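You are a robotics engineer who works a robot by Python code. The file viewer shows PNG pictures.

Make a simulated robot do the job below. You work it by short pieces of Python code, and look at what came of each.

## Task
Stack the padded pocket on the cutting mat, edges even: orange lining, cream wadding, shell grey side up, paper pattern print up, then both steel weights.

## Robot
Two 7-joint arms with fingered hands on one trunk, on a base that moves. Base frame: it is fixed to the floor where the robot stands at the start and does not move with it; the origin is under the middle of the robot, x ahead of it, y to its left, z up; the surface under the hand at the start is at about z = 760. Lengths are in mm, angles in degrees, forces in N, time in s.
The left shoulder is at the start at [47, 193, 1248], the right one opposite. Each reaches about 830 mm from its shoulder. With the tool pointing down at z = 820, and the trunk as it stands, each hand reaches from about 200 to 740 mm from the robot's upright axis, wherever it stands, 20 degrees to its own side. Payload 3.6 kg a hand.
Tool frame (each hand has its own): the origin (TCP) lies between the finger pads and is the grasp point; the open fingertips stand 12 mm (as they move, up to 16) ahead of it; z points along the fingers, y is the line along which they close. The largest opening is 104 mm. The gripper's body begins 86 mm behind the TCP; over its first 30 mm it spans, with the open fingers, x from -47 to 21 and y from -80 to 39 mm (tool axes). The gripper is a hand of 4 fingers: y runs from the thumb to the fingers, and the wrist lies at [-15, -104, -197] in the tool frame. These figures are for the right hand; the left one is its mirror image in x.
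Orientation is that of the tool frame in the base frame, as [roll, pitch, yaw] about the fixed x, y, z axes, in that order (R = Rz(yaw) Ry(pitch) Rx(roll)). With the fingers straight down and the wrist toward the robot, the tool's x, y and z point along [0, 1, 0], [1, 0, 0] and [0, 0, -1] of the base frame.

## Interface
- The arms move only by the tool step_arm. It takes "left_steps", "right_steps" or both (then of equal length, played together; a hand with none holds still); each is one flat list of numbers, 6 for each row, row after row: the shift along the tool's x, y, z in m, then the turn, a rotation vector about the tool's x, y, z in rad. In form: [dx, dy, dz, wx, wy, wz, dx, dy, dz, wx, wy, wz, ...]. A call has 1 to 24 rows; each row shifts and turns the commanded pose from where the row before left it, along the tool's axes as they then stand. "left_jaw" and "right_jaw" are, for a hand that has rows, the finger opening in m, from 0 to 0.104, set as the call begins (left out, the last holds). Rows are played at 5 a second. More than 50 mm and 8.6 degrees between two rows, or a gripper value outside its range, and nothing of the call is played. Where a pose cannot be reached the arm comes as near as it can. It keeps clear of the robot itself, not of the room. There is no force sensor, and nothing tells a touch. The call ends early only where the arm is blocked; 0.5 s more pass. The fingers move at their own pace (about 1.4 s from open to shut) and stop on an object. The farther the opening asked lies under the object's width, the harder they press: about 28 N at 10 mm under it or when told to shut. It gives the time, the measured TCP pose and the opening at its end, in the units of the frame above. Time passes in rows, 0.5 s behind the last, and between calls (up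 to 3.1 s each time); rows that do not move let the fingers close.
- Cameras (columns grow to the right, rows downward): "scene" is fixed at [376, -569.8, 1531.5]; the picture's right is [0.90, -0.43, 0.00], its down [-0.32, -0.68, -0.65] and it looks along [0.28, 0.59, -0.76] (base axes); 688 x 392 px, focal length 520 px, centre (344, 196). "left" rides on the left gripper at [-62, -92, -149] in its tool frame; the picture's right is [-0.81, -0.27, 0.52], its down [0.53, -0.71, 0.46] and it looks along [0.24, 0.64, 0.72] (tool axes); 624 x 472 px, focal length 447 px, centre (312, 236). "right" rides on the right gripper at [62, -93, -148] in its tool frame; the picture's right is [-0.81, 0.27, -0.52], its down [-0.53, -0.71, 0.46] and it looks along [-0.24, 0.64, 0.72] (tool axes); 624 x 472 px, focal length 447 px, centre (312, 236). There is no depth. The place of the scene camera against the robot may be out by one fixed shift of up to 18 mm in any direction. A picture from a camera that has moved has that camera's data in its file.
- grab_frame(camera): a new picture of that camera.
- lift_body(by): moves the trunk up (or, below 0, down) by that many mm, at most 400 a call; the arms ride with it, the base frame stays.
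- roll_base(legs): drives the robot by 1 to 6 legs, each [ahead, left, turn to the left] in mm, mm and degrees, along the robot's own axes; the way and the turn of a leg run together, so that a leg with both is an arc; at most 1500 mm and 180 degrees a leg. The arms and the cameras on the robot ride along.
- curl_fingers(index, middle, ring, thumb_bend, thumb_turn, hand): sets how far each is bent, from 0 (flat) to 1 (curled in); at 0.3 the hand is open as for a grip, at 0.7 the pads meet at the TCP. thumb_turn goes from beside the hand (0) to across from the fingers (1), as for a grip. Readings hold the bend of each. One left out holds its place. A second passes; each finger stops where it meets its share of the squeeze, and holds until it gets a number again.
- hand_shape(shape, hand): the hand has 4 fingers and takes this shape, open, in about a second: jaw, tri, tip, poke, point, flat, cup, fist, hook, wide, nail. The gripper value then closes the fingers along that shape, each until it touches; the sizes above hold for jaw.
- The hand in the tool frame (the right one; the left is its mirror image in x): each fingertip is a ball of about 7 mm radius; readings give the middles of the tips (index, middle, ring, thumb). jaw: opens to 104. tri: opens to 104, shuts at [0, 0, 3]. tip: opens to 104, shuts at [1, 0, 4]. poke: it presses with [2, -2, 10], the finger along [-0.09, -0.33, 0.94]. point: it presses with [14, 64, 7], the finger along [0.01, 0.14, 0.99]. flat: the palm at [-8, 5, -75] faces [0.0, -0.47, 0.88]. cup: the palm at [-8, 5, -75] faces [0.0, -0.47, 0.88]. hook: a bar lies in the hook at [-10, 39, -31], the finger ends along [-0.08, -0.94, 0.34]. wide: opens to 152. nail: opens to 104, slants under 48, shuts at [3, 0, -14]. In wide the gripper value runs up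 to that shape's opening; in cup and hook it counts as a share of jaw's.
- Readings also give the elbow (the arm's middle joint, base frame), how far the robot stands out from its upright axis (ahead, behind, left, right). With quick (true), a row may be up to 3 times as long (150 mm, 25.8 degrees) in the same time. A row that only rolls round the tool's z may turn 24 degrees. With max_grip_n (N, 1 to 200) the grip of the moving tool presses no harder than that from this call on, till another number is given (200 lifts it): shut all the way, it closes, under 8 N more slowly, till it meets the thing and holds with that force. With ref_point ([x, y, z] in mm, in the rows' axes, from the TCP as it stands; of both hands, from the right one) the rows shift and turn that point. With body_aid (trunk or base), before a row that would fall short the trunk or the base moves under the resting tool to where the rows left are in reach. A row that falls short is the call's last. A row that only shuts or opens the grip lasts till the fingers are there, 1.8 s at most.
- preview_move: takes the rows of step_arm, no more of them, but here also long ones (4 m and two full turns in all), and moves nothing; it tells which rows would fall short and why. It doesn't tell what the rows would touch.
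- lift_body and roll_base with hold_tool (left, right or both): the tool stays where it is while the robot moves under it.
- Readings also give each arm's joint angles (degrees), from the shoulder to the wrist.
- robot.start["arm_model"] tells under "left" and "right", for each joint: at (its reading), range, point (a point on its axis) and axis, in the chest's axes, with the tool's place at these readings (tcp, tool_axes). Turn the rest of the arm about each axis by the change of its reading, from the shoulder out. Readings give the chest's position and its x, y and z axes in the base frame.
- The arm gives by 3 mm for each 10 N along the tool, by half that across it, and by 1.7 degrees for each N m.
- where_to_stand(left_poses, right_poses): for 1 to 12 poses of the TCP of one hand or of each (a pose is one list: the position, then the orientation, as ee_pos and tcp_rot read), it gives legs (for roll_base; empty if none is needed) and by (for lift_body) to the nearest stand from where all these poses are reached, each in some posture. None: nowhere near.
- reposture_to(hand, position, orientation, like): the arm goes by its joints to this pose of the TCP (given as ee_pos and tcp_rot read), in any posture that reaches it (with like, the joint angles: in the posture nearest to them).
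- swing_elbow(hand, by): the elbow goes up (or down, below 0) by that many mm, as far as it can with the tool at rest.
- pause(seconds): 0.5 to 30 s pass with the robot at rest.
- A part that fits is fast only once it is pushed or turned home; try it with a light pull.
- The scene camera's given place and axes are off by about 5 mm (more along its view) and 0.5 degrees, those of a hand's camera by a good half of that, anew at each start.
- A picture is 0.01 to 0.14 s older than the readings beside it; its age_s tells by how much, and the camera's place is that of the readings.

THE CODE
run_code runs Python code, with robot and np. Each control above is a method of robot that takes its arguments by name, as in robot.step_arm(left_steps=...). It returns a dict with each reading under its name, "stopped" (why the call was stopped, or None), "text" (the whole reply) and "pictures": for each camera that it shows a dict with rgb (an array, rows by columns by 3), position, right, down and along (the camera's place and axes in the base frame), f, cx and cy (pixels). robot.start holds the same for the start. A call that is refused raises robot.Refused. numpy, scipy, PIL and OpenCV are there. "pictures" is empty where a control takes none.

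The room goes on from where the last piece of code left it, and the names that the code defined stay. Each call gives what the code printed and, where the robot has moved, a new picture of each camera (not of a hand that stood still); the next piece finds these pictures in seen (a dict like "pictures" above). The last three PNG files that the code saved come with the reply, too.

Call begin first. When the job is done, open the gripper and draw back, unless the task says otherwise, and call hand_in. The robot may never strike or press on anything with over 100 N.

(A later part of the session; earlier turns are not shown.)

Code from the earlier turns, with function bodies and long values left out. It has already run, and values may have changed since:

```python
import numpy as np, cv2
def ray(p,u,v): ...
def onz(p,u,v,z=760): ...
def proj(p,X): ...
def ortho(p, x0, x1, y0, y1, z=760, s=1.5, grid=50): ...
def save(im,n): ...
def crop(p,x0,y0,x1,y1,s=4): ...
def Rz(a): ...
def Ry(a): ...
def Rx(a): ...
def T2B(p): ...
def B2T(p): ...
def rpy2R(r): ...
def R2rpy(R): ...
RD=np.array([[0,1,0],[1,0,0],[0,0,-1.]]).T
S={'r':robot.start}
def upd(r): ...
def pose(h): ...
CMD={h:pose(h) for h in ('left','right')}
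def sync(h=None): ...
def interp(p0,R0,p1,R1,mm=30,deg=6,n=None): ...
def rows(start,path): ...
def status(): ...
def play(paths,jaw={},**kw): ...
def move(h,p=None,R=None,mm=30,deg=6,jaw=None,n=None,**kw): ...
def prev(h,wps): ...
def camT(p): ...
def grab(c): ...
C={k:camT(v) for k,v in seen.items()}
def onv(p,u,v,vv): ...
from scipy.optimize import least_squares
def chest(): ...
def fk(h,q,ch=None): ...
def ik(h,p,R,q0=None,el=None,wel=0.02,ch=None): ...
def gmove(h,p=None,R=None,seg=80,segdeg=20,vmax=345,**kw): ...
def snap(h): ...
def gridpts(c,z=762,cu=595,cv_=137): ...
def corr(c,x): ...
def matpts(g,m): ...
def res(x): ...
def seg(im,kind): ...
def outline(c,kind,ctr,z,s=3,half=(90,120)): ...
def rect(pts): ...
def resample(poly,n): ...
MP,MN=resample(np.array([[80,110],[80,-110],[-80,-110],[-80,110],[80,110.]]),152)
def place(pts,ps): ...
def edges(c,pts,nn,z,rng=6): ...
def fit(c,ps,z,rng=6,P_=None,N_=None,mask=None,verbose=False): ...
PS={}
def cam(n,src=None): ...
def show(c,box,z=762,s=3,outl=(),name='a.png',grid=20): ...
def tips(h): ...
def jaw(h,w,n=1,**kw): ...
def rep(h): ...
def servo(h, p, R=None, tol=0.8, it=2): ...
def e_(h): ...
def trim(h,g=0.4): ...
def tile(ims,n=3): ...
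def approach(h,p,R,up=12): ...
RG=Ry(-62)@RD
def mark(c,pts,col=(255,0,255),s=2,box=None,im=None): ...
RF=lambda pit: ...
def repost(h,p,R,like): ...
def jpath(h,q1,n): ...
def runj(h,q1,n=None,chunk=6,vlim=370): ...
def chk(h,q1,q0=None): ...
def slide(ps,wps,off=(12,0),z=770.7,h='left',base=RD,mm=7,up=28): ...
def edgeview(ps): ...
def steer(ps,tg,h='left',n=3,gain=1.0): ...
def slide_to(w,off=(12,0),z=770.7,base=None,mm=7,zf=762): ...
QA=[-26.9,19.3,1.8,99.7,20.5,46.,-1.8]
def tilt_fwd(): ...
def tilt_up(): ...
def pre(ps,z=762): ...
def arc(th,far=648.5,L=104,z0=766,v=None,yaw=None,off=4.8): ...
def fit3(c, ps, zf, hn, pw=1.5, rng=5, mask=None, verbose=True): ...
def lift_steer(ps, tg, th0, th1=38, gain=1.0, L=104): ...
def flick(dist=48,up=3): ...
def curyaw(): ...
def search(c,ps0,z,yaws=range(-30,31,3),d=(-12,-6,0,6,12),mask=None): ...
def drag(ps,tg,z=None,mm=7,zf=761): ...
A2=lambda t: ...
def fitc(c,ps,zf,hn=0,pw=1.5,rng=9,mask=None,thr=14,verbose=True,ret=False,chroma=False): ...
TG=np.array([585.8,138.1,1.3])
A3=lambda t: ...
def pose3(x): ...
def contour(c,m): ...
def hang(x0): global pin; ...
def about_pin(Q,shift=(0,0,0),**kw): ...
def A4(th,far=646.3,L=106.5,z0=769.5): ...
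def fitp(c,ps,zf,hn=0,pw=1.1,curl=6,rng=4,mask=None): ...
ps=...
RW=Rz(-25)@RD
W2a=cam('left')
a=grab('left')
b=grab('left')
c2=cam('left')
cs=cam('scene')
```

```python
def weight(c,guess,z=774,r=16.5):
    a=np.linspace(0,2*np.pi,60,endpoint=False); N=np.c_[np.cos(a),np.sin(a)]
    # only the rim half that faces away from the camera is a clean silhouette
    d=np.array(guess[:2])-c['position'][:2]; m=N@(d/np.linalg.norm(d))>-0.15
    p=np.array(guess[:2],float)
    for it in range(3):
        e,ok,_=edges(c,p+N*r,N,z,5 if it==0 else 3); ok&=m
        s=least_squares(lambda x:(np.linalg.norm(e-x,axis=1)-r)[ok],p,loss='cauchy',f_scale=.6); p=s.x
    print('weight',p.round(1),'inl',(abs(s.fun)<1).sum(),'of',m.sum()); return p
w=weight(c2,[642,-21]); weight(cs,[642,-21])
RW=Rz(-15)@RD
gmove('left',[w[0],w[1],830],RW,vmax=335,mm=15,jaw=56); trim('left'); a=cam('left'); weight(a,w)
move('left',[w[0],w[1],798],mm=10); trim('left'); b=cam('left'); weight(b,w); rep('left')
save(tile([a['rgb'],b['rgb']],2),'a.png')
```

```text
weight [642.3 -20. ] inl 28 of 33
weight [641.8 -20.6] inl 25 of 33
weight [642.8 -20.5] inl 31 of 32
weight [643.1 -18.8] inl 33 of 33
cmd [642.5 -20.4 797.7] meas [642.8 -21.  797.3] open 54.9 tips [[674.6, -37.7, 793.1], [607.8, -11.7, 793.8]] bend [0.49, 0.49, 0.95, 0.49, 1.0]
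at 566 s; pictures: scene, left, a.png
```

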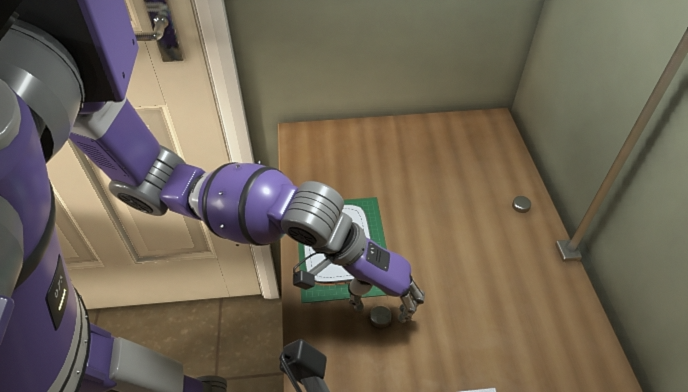

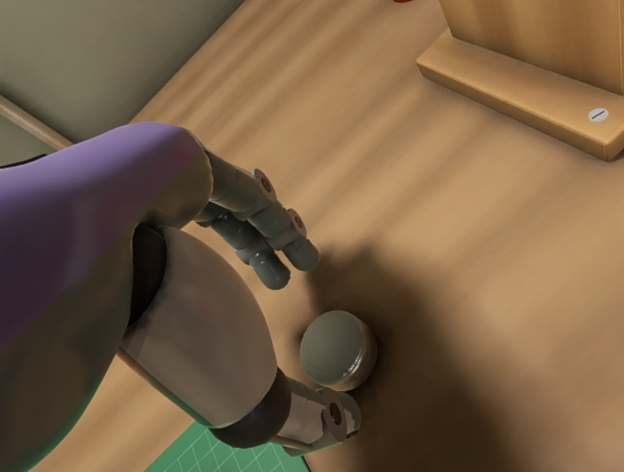

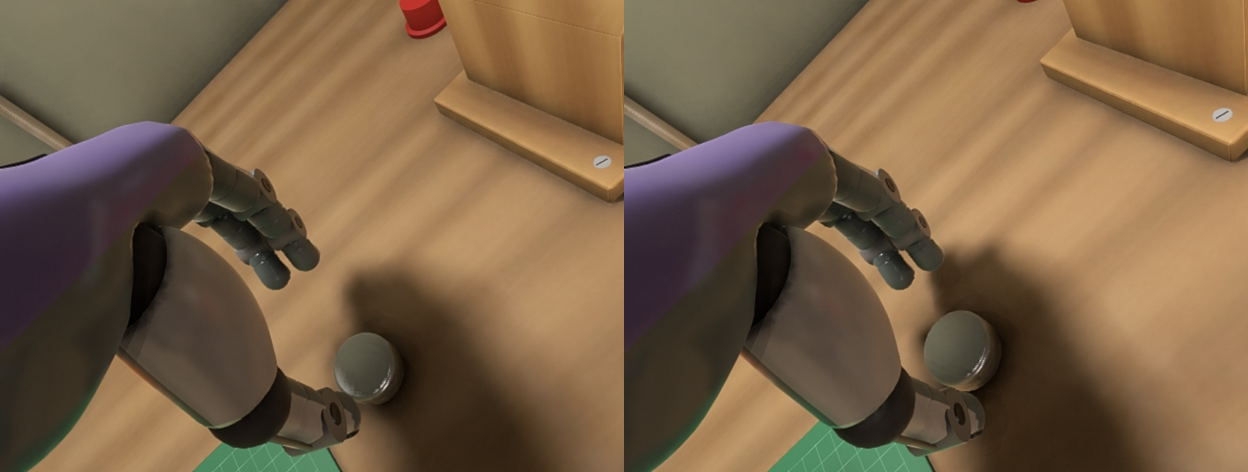

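```python
move('left',[642.5,-20,773],mm=6); rep('left'); a=grab('left')
jaw('left',0,max_grip_n=10); rep('left'); b=grab('left'); print(tips('left').round(1)); zg=pose('left')[0][2]
move('left',[642.5,-20,800],mm=6); rep('left'); print(tips('left').round(1))
save(tile([a['rgb'],b['rgb']],2),'a.png')
```

```text
cmd [642.5 -20.  773. ] meas [643.1 -19.  772.1] open 54.9 tips [[674.9, -35.6, 767.9], [608.1, -9.7, 768.6]] bend [0.49, 0.49, 0.95, 0.49, 1.0]
cmd [642.5 -20.  773. ] meas [643.1 -18.9 772. ] open 26.1 tips [[658.5, -32.5, 768.3], [622.1, -13.3, 768.8]] bend [0.61, 0.61, 0.99, 0.59, 1.0]
[[658.5 -32.5 768.3]
 [664.  -16.2 767.9]
 [642.3   7.7 832.5]
 [622.1 -13.3 768.8]]
cmd [642.5 -20.  800. ] meas [642.1 -18.9 799.4] open 25.5 tips [[657.5, -32.5, 795.7], [621.0, -13.3, 796.2]] bend [0.61, 0.61, 1.0, 0.59, 1.0]
[[657.5 -32.5 795.7]
 [663.2 -15.9 796.1]
 [645.    5.7 865.2]
 [621.  -13.3 796.2]]
at 571 s; pictures: scene, left, a.png
```

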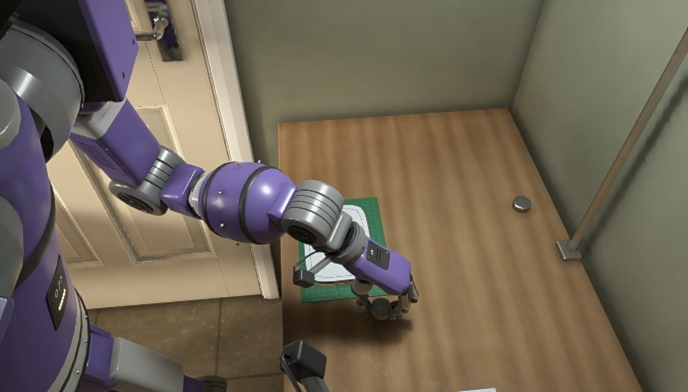

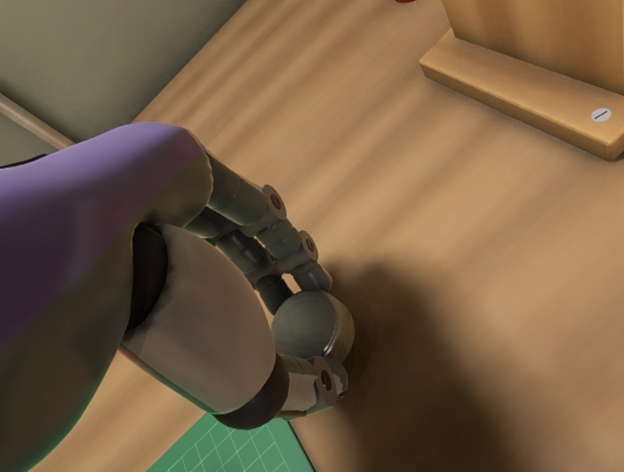

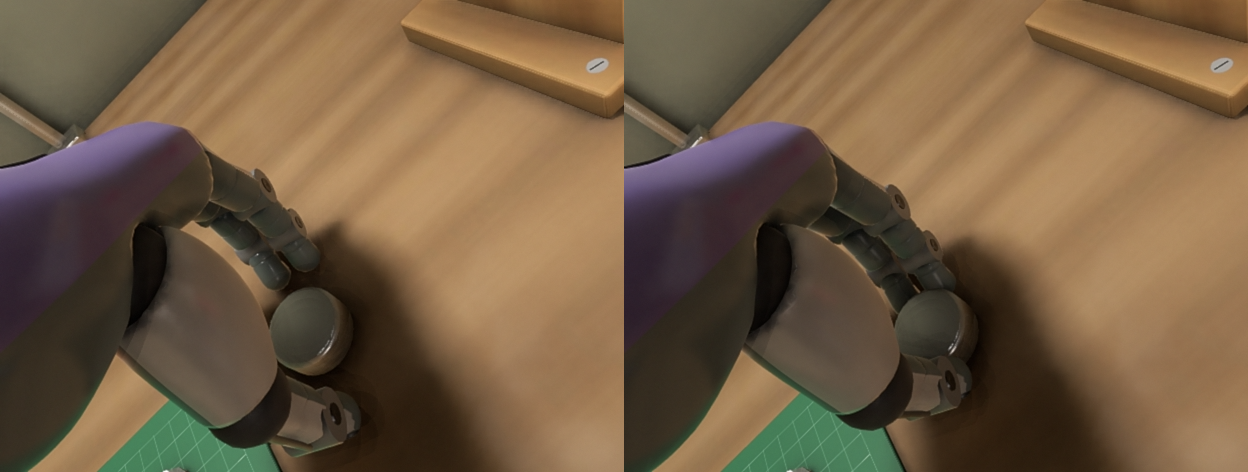

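```python
move('left',[642.5,-20,825],mm=10)
gmove('left',[587,90,825],RD,vmax=335,mm=15,deg=3); trim('left')
move('left',[587,90,800],mm=8); trim('left')
move('left',[587,90,790],mm=5); trim('left'); rep('left')
ims=[]
for z in (785,782.5,781):
    move('left',[587,90,z],n=2); rep('left'); ims.append(grab('left')['rgb'][170:472,200:624])
c=cam('scene'); fitp(c,PS['paper'],769,curl=3)
save(tile(ims),'a.png')
```

```text
cmd [587.5  90.2 790.2] meas [588.2  90.4 790.5] open 24.4 tips [[607.3, 83.0, 787.0], [566.1, 90.5, 787.6]] bend [0.61, 0.6, 1.0, 0.6, 1.0]
cmd [587.  90. 785.] meas [588.8  89.5 787.2] open 24.4 tips [[607.9, 82.0, 783.7], [566.6, 89.5, 784.3]] bend [0.61, 0.6, 1.0, 0.6, 1.0]
cmd [587.   90.  782.5] meas [588.1  90.  783. ] open 24.4 tips [[607.2, 82.5, 779.5], [565.9, 90.0, 780.1]] bend [0.61, 0.6, 1.0, 0.6, 1.0]
cmd [587.  90. 781.] meas [588.2  90.  782.8] open 24.4 tips [[607.3, 82.5, 779.3], [566.0, 90.1, 779.9]] bend [0.61, 0.6, 1.0, 0.6, 1.0]
fitp [585.8 139.5   1.1] inl 118 of 130
at 579 s; pictures: scene, left, a.png
```

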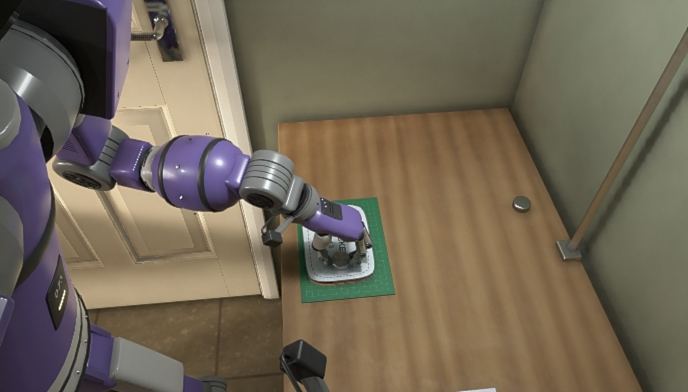

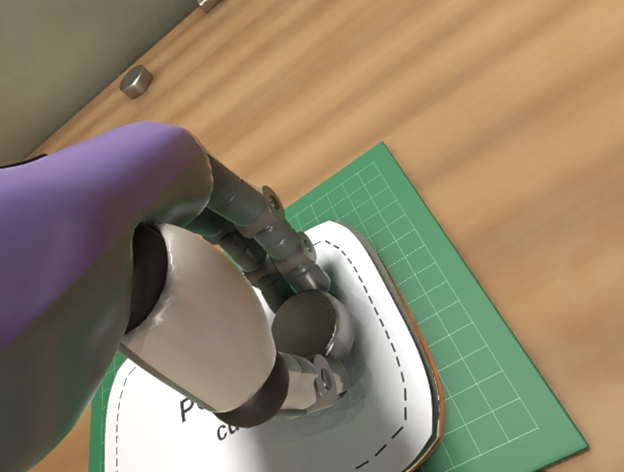

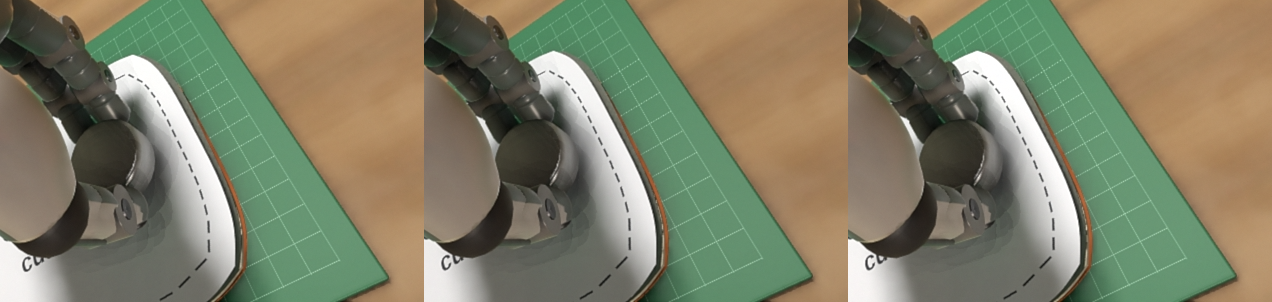

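```python
move('left',[587,90,779.5],n=2); rep('left')
if pose('left')[0][2]>781.5:
    move('left',[587,90,778.5],n=1); rep('left')
jaw('left',42); rep('left'); a=grab('left')
move('left',[587,90,830],mm=8)
gmove('left',[700,170,860],RD,vmax=335,jaw=56); status()
c=cam('scene'); ps=fitp(c,PS['paper'],769,curl=3); weight(c,[587,90],z=782)
show(c,(500,690,10,290),769,4,[TG]); save(a['rgb'],'b.png')
```

```text
cmd [587.   90.  779.5] meas [587.6  90.1 779.6] open 24.4 tips [[606.7, 82.6, 776.1], [565.4, 90.2, 776.7]] bend [0.61, 0.6, 1.0, 0.6, 1.0]
cmd [587.   90.  779.5] meas [587.5  90.1 779.8] open 40.4 tips [[615.8, 82.1, 776.4], [558.1, 90.2, 776.3]] bend [0.54, 0.54, 0.95, 0.55, 1.0]
left p [700.4 170.9 863.6] err [0.4 0.9 3.6] ang 0.2 open 54.3 elbow [323. 247. 983.] q [23.6, 32.4, -4.4, 111.9, 25.0, -74.0, 15.6]
right p [ 635.5 -346.6 1060.5] err [0.8 0.6 0.2] ang 0.0 open 103.7 elbow [ 375. -596. 1184.] q [64.7, 71.8, -37.7, 140.7, -124.1, 86.7, -121.0]
t 585.0 base [178.6, -187.5, -20.0] out [538.0, 260.0, 429.0, 555.0] chest [ 260. -112. 1255.] trunk [-474.0, 62.0]
fitp [585.8 138.5   1.2] inl 148 of 160
weight [587.5  89. ] inl 32 of 33
at 585 s; pictures: scene, left, a.png, b.png
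```

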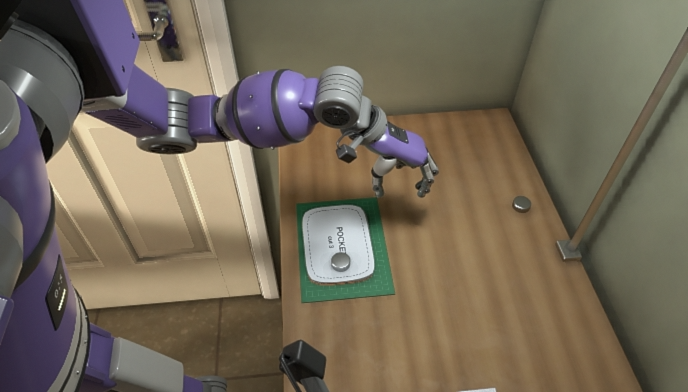

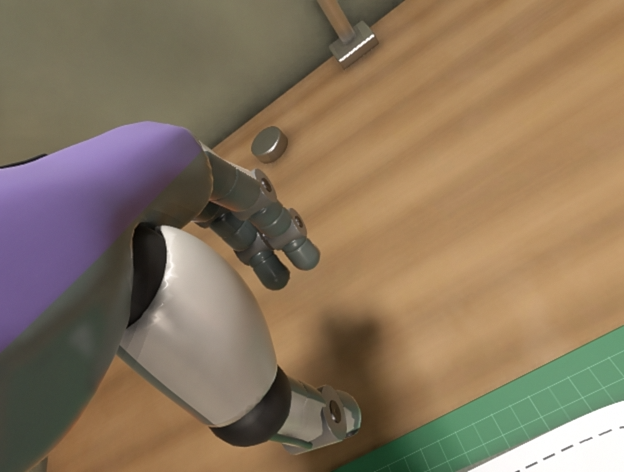

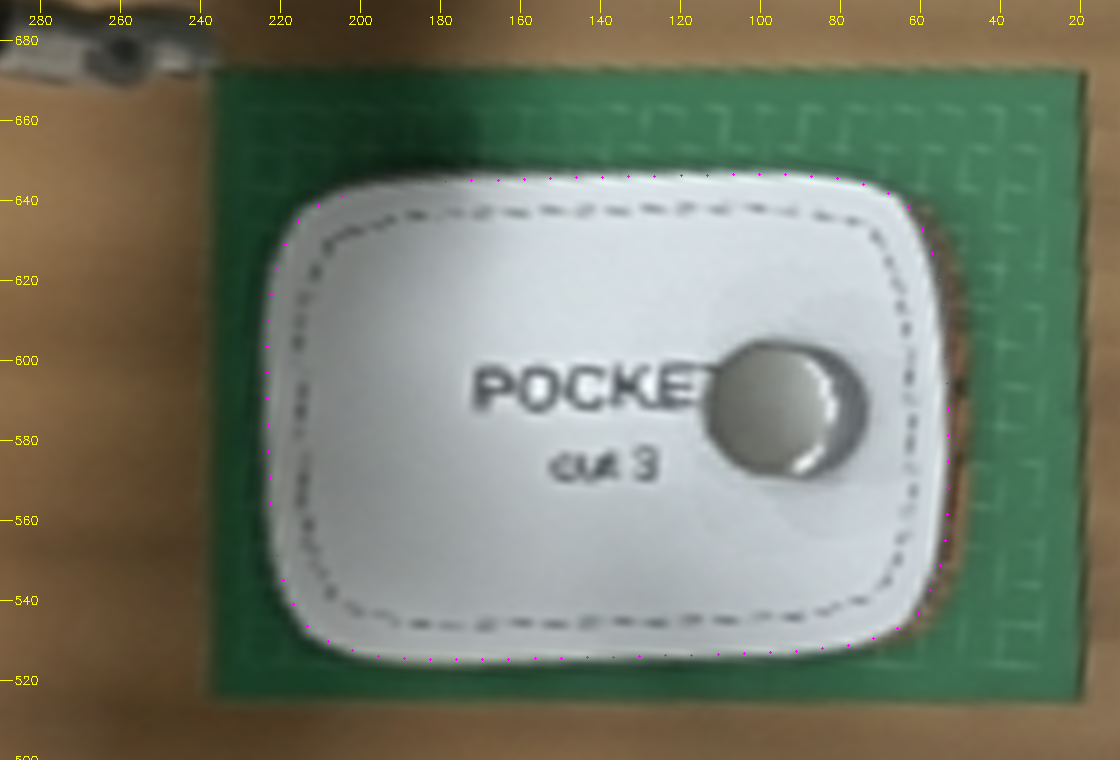

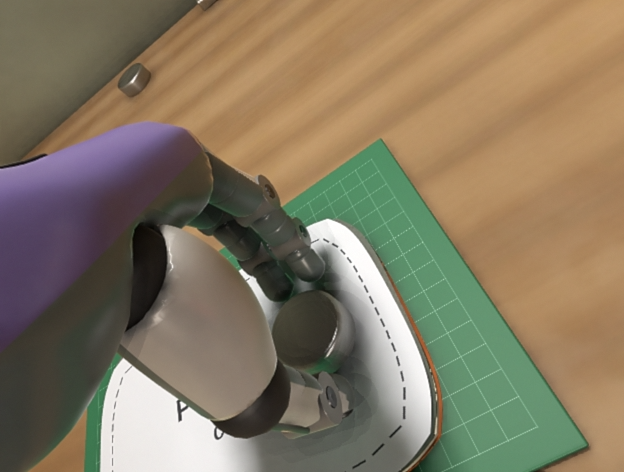

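```python
print('knee',onz(cam('scene'),225,385,480).round(0))
r=upd(robot.roll_base(legs=[[75,0,0]])); sync(); status()
jaw('left',48)
gmove('left',[880,215,850],RD,vmax=335,mm=20); trim('left'); status()
c2=cam('left'); cs=cam('scene')
w=weight(c2,[950,192]); weight(cs,[950,192])
save(tile([show(c2,(900,1040,130,270),774,4,(),None),show(cs,(900,1040,130,270),774,4,(),None)],2),'a.png')
```

```text
knee [339.  11. 480.]
left p [778.7 170.8 862.5] err [0. 0. 0.] ang 0.0 open 53.9 elbow [399. 246. 987.] q [23.7, 32.4, -4.4, 111.8, 25.0, -74.0, 15.6]
right p [ 711.7 -347.1 1060.6] err [0. 0. 0.] ang 0.0 open 103.7 elbow [ 453. -595. 1181.] q [64.7, 71.8, -37.7, 140.7, -124.1, 86.7, -121.0]
t 586.4 base [250.1, -213.4, -20.1] out [539.0, 260.0, 429.0, 555.0] chest [ 337. -112. 1254.] trunk [-474.0, 63.0]
left p [880.9 214.1 850.2] err [ 0.5 -0.5  0.1] ang 0.1 open 46.7 elbow [ 488.  234. 1008.] q [43.4, 30.3, -9.1, 82.5, 29.6, -65.6, 4.2]
right p [ 711.  -347.2 1060.5] err [-0.7 -0.1 -0.1] ang 0.0 open 103.7 elbow [ 453. -595. 1181.] q [64.7, 71.8, -37.7, 140.7, -124.1, 86.7, -121.0]
t 589.4 base [250.4, -213.5, -20.1] out [639.0, 260.0, 414.0, 555.0] chest [ 337. -113. 1255.] trunk [-474.0, 63.0]
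weight [947.8 192.6] inl 32 of 32
weight [949.2 190. ] inl 31 of 33
at 589 s; pictures: scene, right, left, a.png
```

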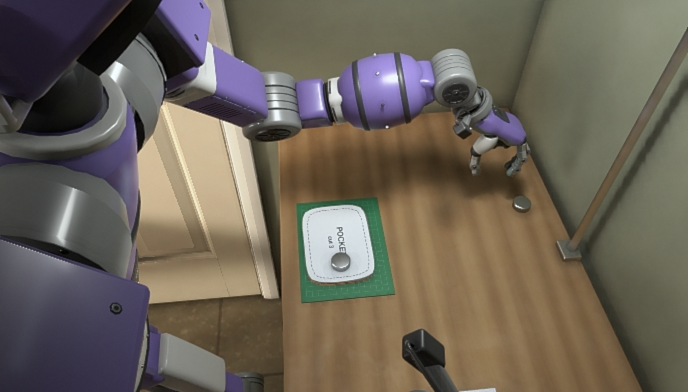

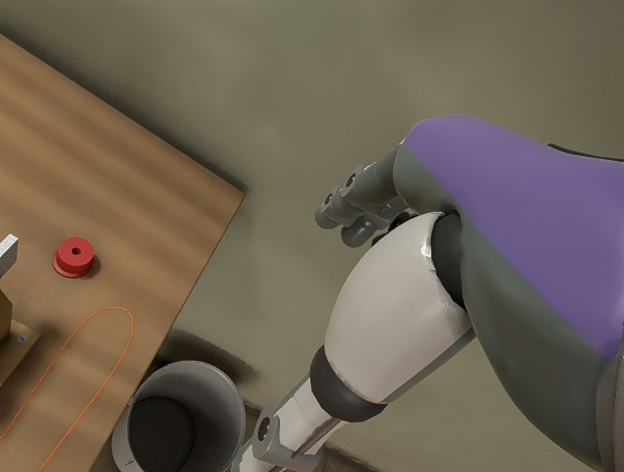

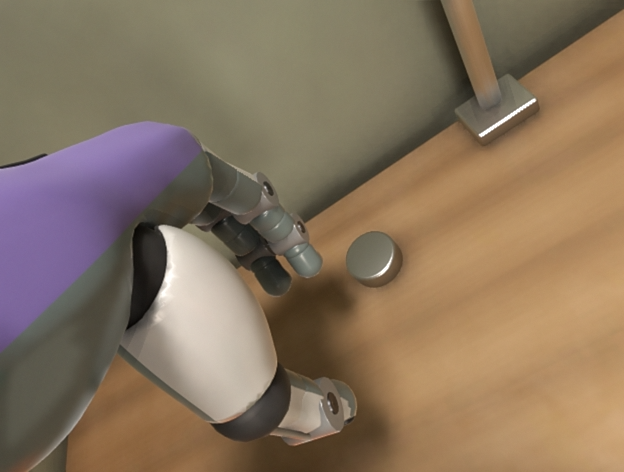

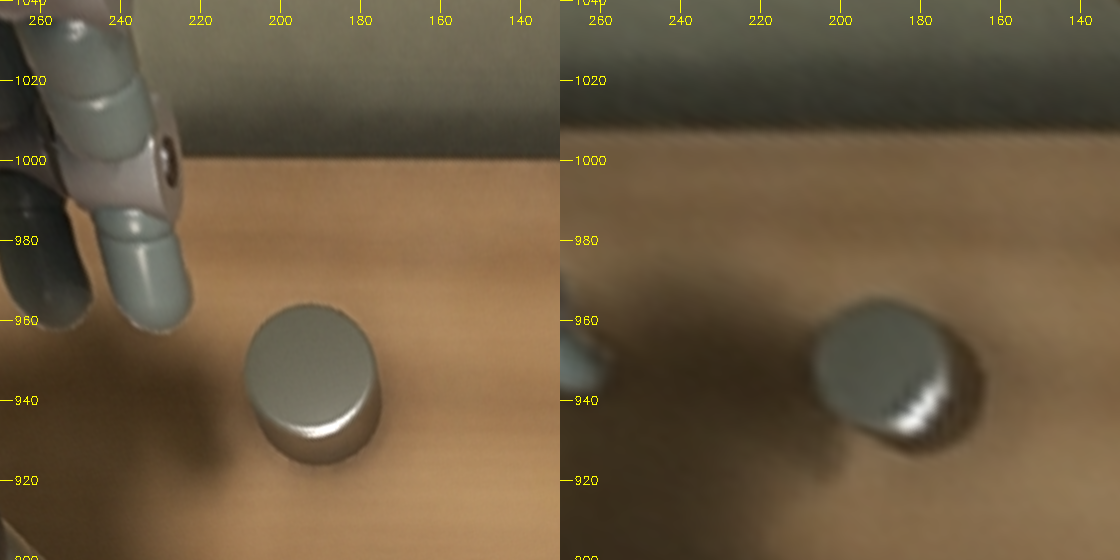

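```python
cr=cam('right',seen); print('wall foot',onz(cr,252,404,0).round(0),onz(cr,345,462,0).round(0))
RW=Ry(-2.5)@RD
prev('left',[([946,192,810],RW),([946,192,773],RW)])
jaw('left',45)
gmove('left',[944,192,805],RW,vmax=335,mm=12,seg=40); trim('left'); status()
a=cam('left'); w=weight(a,w); print(tips('left').round(1))
```

```text
wall foot [1043. -703.    0.] [ 1020. -1039.     0.]
every row is in reach
left fingertips at the last pose, as now bent (base frame): [[980.0, -163.0, 771.0], [986.0, -146.0, 771.0], [953.0, -117.0, 828.0], [924.0, -133.0, 769.0]]
left p [942.1 191.3 804.8] err [-1.2 -0.4 -0.1] ang 0.1 open 44.8 elbow [ 540.  192. 1017.] q [53.8, 22.1, -13.5, 59.3, 26.0, -50.9, -0.7]
right p [ 711.1 -347.2 1060.5] err [-0.6 -0.1 -0.1] ang 0.0 open 103.7 elbow [ 453. -595. 1181.] q [64.7, 71.8, -37.7, 140.7, -124.1, 86.8, -121.0]
t 593.0 base [250.4, -213.5, -20.1] out [698.0, 260.0, 376.0, 555.0] chest [ 337. -113. 1255.] trunk [-474.0, 63.0]
weight [948.8 191.8] inl 32 of 32
[[972.4 183.1 802.4]
 [971.6 199.9 802.6]
 [932.9 216.4 859.6]
 [910.8 191.  800.5]]
at 593 s; pictures: scene, left
```

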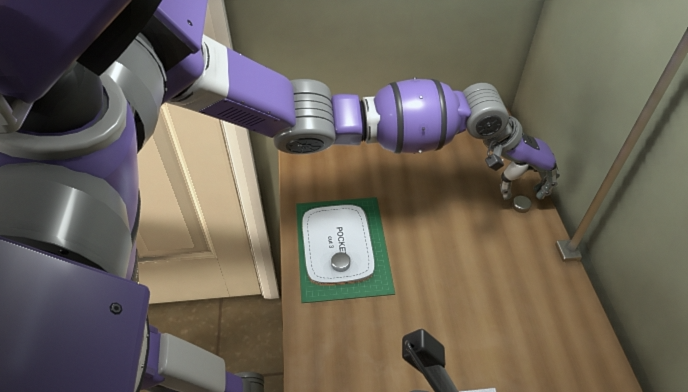

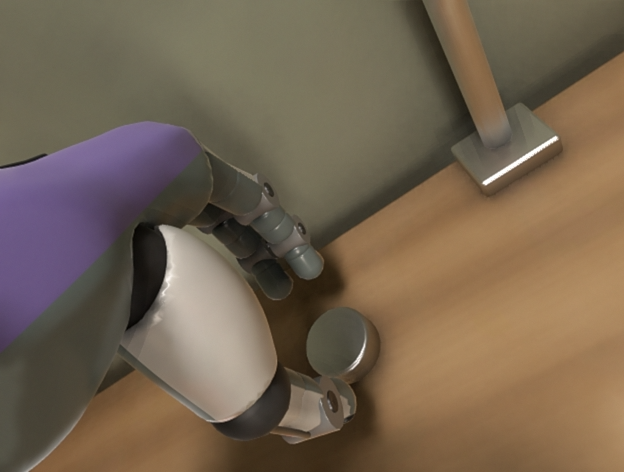

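```python
move('left',[948.5,192,790],mm=8); trim('left'); rep('left')
a=cam('left'); w2=weight(a,w)
assert np.linalg.norm(w2-w)<3
move('left',[948.3,192,773.5],mm=5); rep('left')
jaw('left',0,max_grip_n=10); rep('left'); b=grab('left'); zg=pose('left')[0][2]
move('left',[940,192,800],mm=6); rep('left'); print(tips('left').round(1))
save(tile([a['rgb'],b['rgb']],2),'a.png')
```

```text
cmd [948.6 191.5 790.4] meas [948.8 190.7 791. ] open 44.8 tips [[979.1, 182.4, 788.7], [917.6, 190.3, 786.7]] bend [0.52, 0.53, 0.95, 0.54, 1.0]
weight [948.4 189.9] inl 33 of 33
cmd [948.3 192.  773.5] meas [948.9 191.8 772.4] open 45.0 tips [[979.3, 183.5, 770.0], [917.7, 191.4, 768.1]] bend [0.52, 0.53, 0.95, 0.53, 1.0]
cmd [948.3 192.  773.5] meas [948.7 191.7 772. ] open 25.1 tips [[967.1, 182.8, 768.7], [925.6, 192.2, 767.6]] bend [0.61, 0.61, 0.98, 0.59, 1.0]
cmd [940. 192. 800.] meas [939.4 192.1 800.1] open 24.9 tips [[957.1, 182.7, 796.6], [917.4, 192.5, 796.5]] bend [0.62, 0.61, 1.0, 0.59, 1.0]
[[957.1 182.7 796.6]
 [958.2 201.  796.4]
 [932.1 216.7 865.1]
 [917.4 192.5 796.5]]
at 598 s; pictures: scene, left, a.png
```

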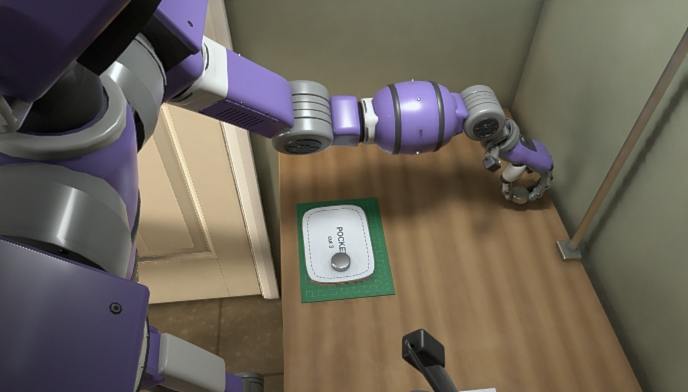

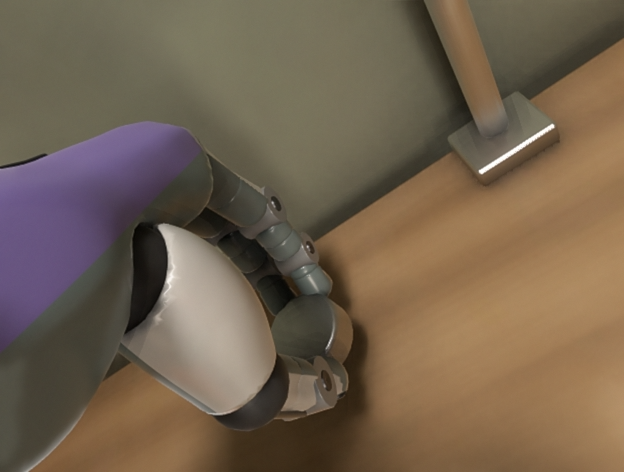

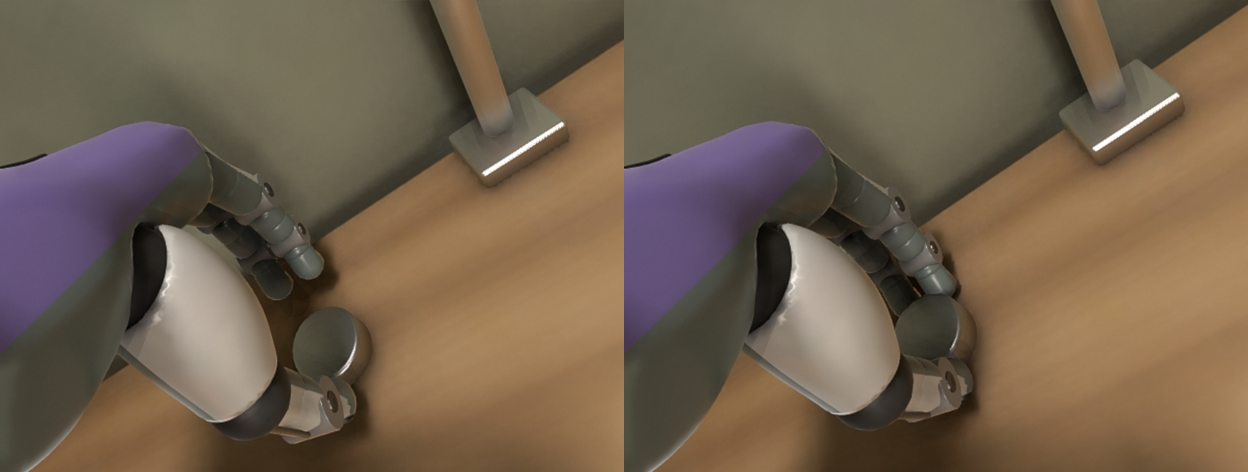

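```python
gmove('left',[780,190,830],RW,vmax=335,mm=15)
r=upd(robot.roll_base(legs=[[-75,0,0]])); sync(); status()
c=cam('scene'); fitp(c,PS['paper'],769,curl=3); weight(c,[587,90],z=782)
gmove('left',[586,186,822],RW,vmax=335,mm=15); trim('left')
move('left',[586,186,800],mm=8); trim('left')
move('left',[586,186,790],mm=5); trim('left'); rep('left')
```

```text
left p [704.6 189.8 830.2] err [0. 0. 0.] ang 0.0 open 24.9 elbow [308. 245. 985.] q [19.7, 32.6, -2.8, 106.8, 25.2, -63.5, 12.5]
right p [ 634.8 -348.2 1060. ] err [0. 0. 0.] ang 0.0 open 103.7 elbow [ 377. -596. 1183.] q [64.7, 71.8, -37.7, 140.7, -124.0, 86.7, -121.0]
t 602.9 base [179.2, -182.5, -19.9] out [529.0, 260.0, 429.0, 555.0] chest [ 259. -112. 1254.] trunk [-474.0, 63.0]
fitp [585.8 138.5   1.2] inl 149 of 160
weight [587.5  89.1] inl 32 of 33
cmd [585.5 186.  789.7] meas [584.8 186.  789.2] open 23.9 tips [[602.5, 176.6, 785.7], [562.9, 186.5, 784.7]] bend [0.62, 0.61, 1.0, 0.6, 1.0]
at 607 s; pictures: scene, right, left
```

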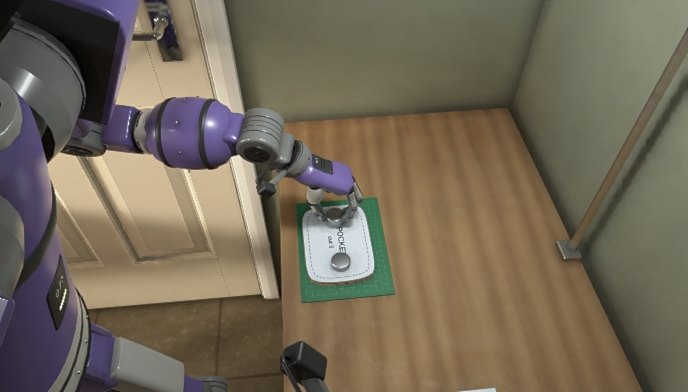

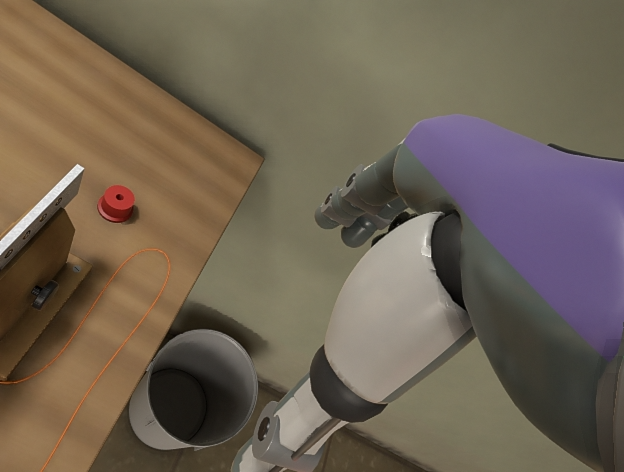

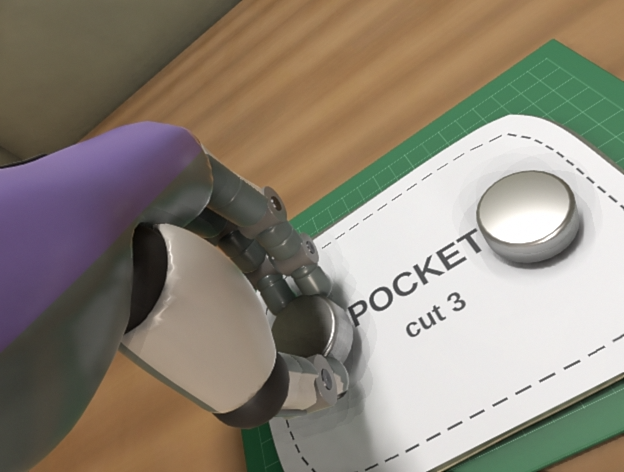

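```python
move('left',[586,186,784],n=2); trim('left'); rep('left')
move('left',[586,186,781],n=2); rep('left')
for i in range(2):
    z=pose('left')[0][2]
    if z>781.0: move('left',CMD['left'][0]-[0,0,min(1.5,z-780.3)],n=1); rep('left')
jaw('left',40); rep('left'); a=grab('left')
move('left',[586,186,835],mm=8)
gmove('left',[570,200,890],Ry(15)@RD,vmax=335); status()
c=cam('scene'); c2=cam('left')
ps=fitp(c,PS['paper'],768.5,curl=3); fitp(c2,PS['paper'],768.5,curl=3); weight(c,[587,89],z=782); weight(c,[585,186],z=782)
print('mat',fit(c,[594,133,0],763,P_=MP,N_=MN).round(1),fit(c2,[594,133,0],763,P_=MP,N_=MN).round(1))
save(tile([show(c,(500,690,10,260),768,3,[TG],None),show(c2,(500,690,10,260),768,3,[TG],None)],2),'a.png')
```

```text
cmd [586.7 185.6 783.9] meas [587.8 185.1 783.8] open 23.9 tips [[605.5, 175.7, 780.3], [565.9, 185.6, 779.3]] bend [0.62, 0.61, 1.0, 0.6, 1.0]
cmd [586. 186. 781.] meas [586.1 186.2 780.9] open 23.9 tips [[603.7, 176.7, 777.4], [564.2, 186.6, 776.4]] bend [0.62, 0.61, 1.0, 0.6, 1.0]
cmd [586. 186. 781.] meas [585.7 186.3 780.8] open 39.8 tips [[613.0, 177.0, 777.9], [558.2, 186.1, 776.6]] bend [0.55, 0.55, 0.96, 0.55, 1.0]
left p [568.1 201.6 889.6] err [-1.9  1.6 -0.4] ang 0.3 open 39.9 elbow [ 253.  303. 1032.] q [5.6, 45.2, 9.1, 129.3, 41.5, -88.6, 21.4]
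right p [ 634.7 -347.2 1061.1] err [-0.1  1.   1.1] ang 0.0 open 103.7 elbow [ 377. -596. 1183.] q [64.7, 71.8, -37.7, 140.7, -124.1, 86.8, -121.0]
t 613.0 base [178.9, -182.4, -19.9] out [479.0, 260.0, 494.0, 555.0] chest [ 260. -114. 1254.] trunk [-474.0, 63.0]
fitp [585.8 138.9   1.2] inl 148 of 160
fitp [586.5 139.5   1.3] inl 128 of 144
weight [587.4  89. ] inl 32 of 33
weight [585.9 186.5] inl 28 of 33
mat [594.3 132.1  -0.2] [594.9 133.4   0.1]
at 613 s; pictures: scene, left, a.png
```

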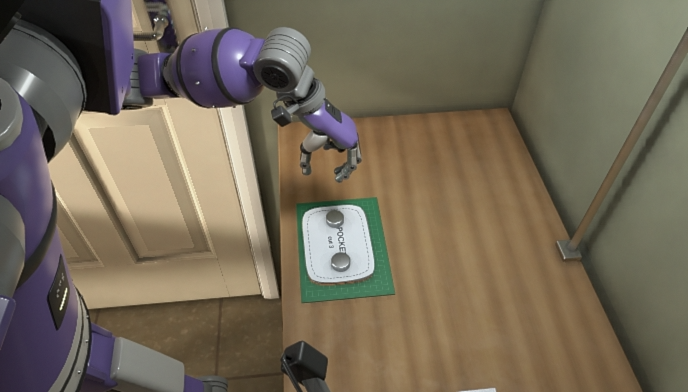

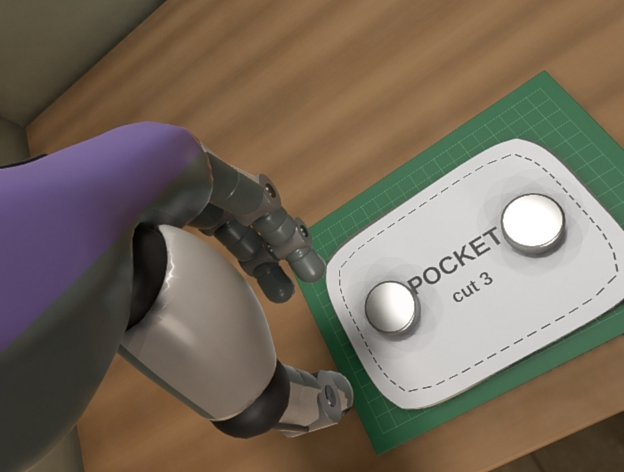

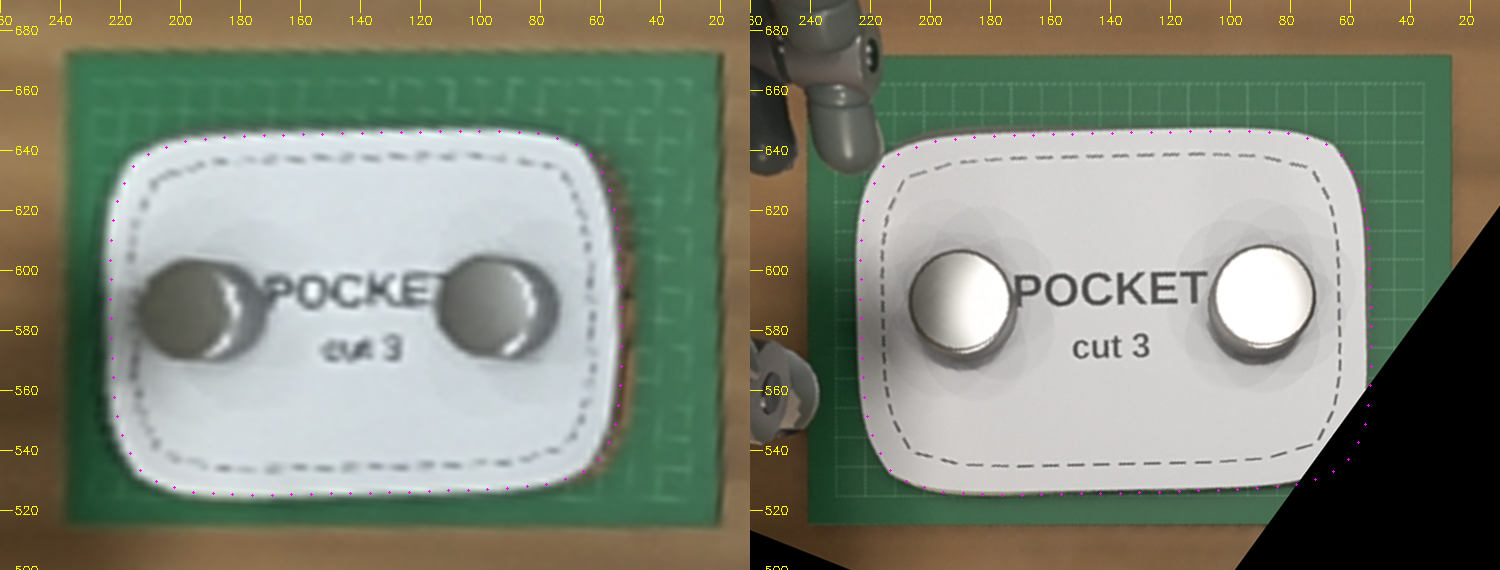

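```python
gmove('left',[610,170,905],RD,vmax=335)
qa=ik('left',[535,170,885],RG,q0=QA,el=[90,190,1000],wel=0.02)[0]; chk('left',qa)
q0=np.array(S['r']['left_joint angles']); assert min(fk('left',q0+(qa-q0)*t)[0][2] for t in np.linspace(0,1,15))>845
runj('left',qa)
gmove('left',[460,215,880],RG,vmax=330)
gmove('left',[460,225,815],RG,vmax=330); status()
save(crop(grab('left'),300,230,624,472,4),'a.png')
```

```text
[608. 167. 903.] [-0. -0. -1.] cam [ 517.  105. 1053.] el [ 247.  280. 1009.] wr [ 537.  182. 1057.]
[625. 149. 884.] [ 0.17 -0.09 -0.98] cam [ 506.  105. 1019.] el [ 218.  265. 1003.] wr [ 531.  181. 1021.]
[632. 139. 871.] [ 0.33 -0.15 -0.93] cam [490. 106. 986.] el [ 187.  250. 1001.] wr [516. 181. 988.]
[628. 138. 866.] [ 0.5  -0.17 -0.85] cam [467. 107. 952.] el [ 156.  233. 1004.] wr [492. 183. 957.]
[610. 145. 866.] [ 0.65 -0.15 -0.74] cam [437. 108. 922.] el [ 125.  217. 1012.] wr [458. 184. 931.]
[579. 156. 872.] [ 0.78 -0.09 -0.61] cam [401. 108. 895.] el [  95.  200. 1024.] wr [416. 185. 909.]
[535. 170. 885.] [ 0.88 -0.   -0.47] cam [360. 108. 873.] el [  67.  182. 1041.] wr [366. 185. 894.]
q [-31.3, 17.1, 7.6, 113.4, 18.6, 35.5, 0.3] elbow [  65.  177. 1041.] err [-1.6 -2.3 -0.2] out [479.0, 260.0, 356.0, 555.0]
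left p [462.6 221.3 815.9] err [ 2.6 -3.7  0.9] ang 0.2 open 39.9 elbow [  70.  194. 1045.] q [-32.1, 21.5, 6.8, 91.4, 17.8, 57.4, 7.3]
right p [ 634.6 -347.1 1061.3] err [-0.2  1.1  1.3] ang 0.0 open 103.7 elbow [ 376. -598. 1183.] q [64.8, 71.8, -37.7, 140.7, -124.0, 86.8, -121.0]
t 624.8 base [178.9, -182.4, -19.9] out [479.0, 260.0, 409.0, 555.0] chest [ 260. -114. 1254.] trunk [-474.0, 63.0]
at 625 s; pictures: scene, left, a.png
```

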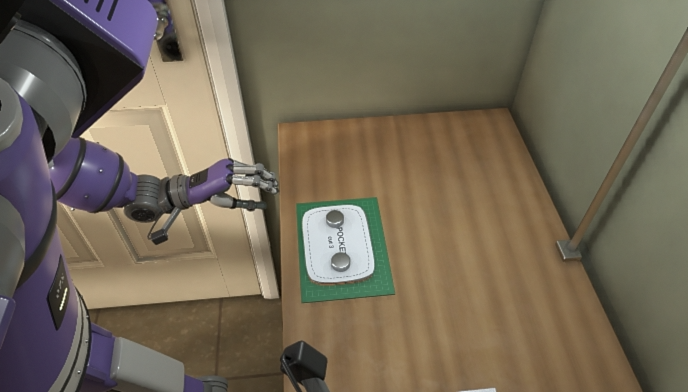

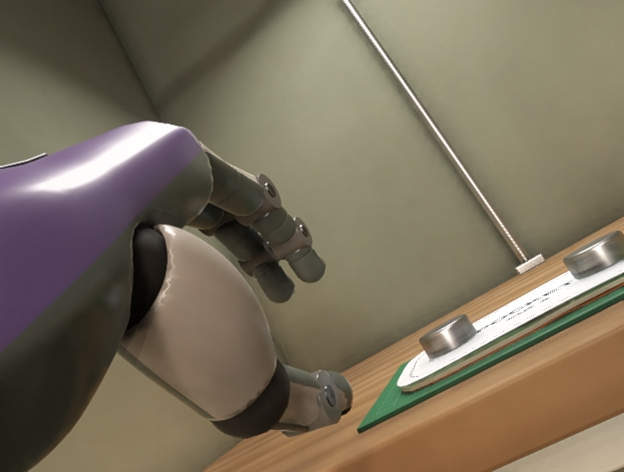

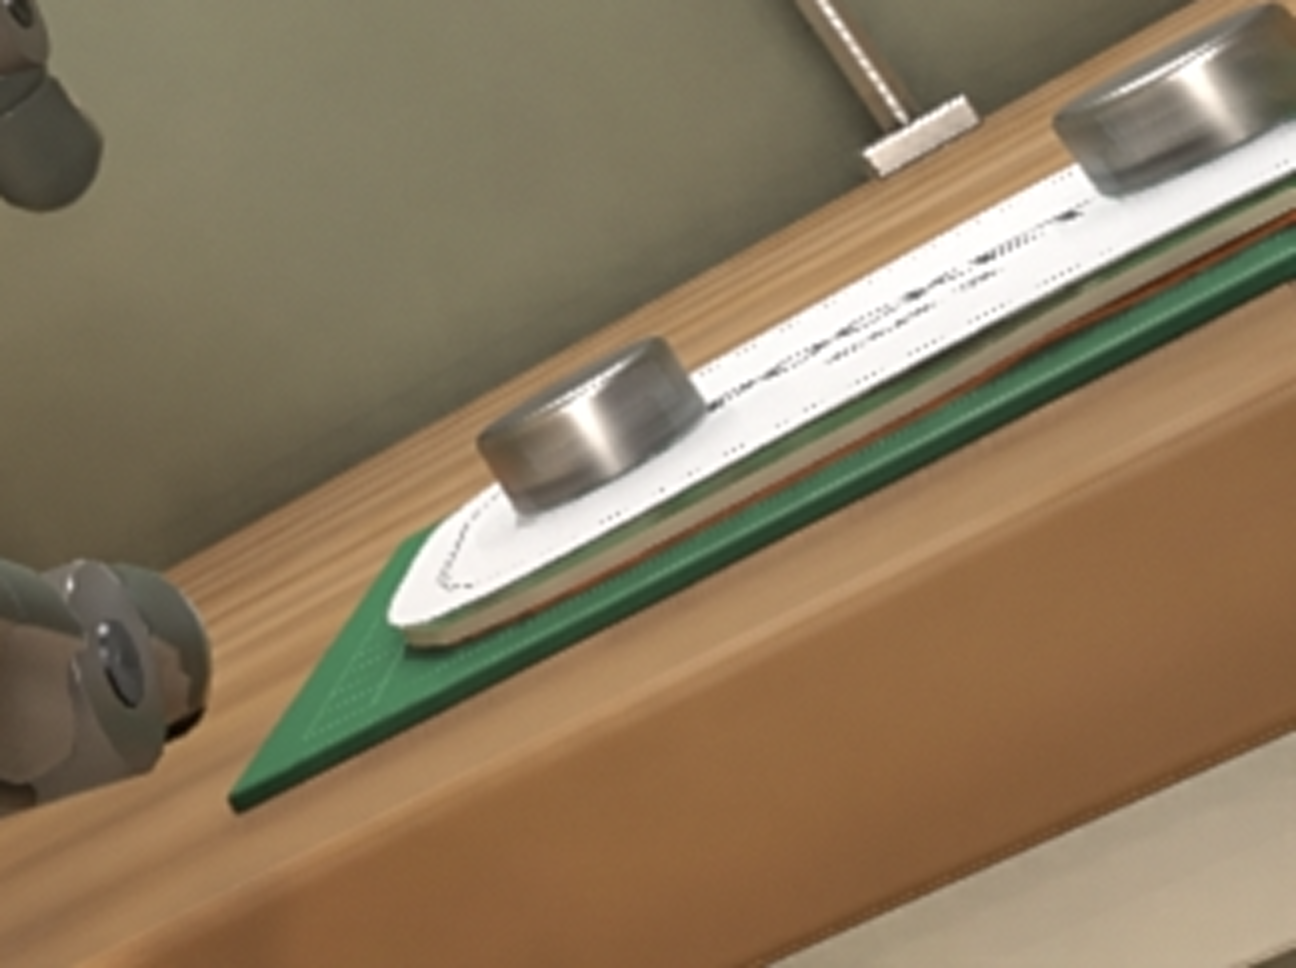

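```python
gmove('left',[450,200,880],RG,vmax=330)
r=upd(robot.roll_base(legs=[[-200,0,0]])); sync()
upd(robot.hand_shape(shape='jaw',hand='left')); jaw('left',104)
upd(robot.pause(seconds=6)); status()
c=cam('scene'); fitp(c,PS['paper'],768.5,curl=3); weight(c,[587,89],z=782); weight(c,[585,186],z=782)
print('mat',fit(c,[594,133,0],763,P_=MP,N_=MN).round(1))
cr=cam('right')
save(tile([ortho(C['right'],470,950,-340,0,s=1.6),ortho(cr,470,950,-340,0,s=1.6)],2),'a.png')
save(crop(c,280,180,420,320,6),'b.png')
```

```text
left p [248.  199.1 880.4] err [ 0.   0.  -0.1] ang 0.1 open 98.6 elbow [-173.  189. 1093.] q [-43.8, 19.2, 10.7, 109.9, 19.0, 50.4, 4.3]
right p [ 430.9 -349.3 1060.4] err [ 0.2 -0.  -0.3] ang 0.0 open 103.7 elbow [ 172. -595. 1182.] q [64.7, 71.8, -37.7, 140.7, -124.0, 86.8, -121.0]
t 635.2 base [-14.2, -114.8, -20.2] out [479.0, 276.0, 385.0, 555.0] chest [  57. -113. 1255.] trunk [-473.0, 63.0]
fitp [585.8 138.9   1.2] inl 148 of 160
weight [587.5  89. ] inl 32 of 33
weight [586.1 185.9] inl 32 of 33
mat [594.3 132.1  -0.2]
at 635 s; pictures: scene, right, left, a.png, b.png
```

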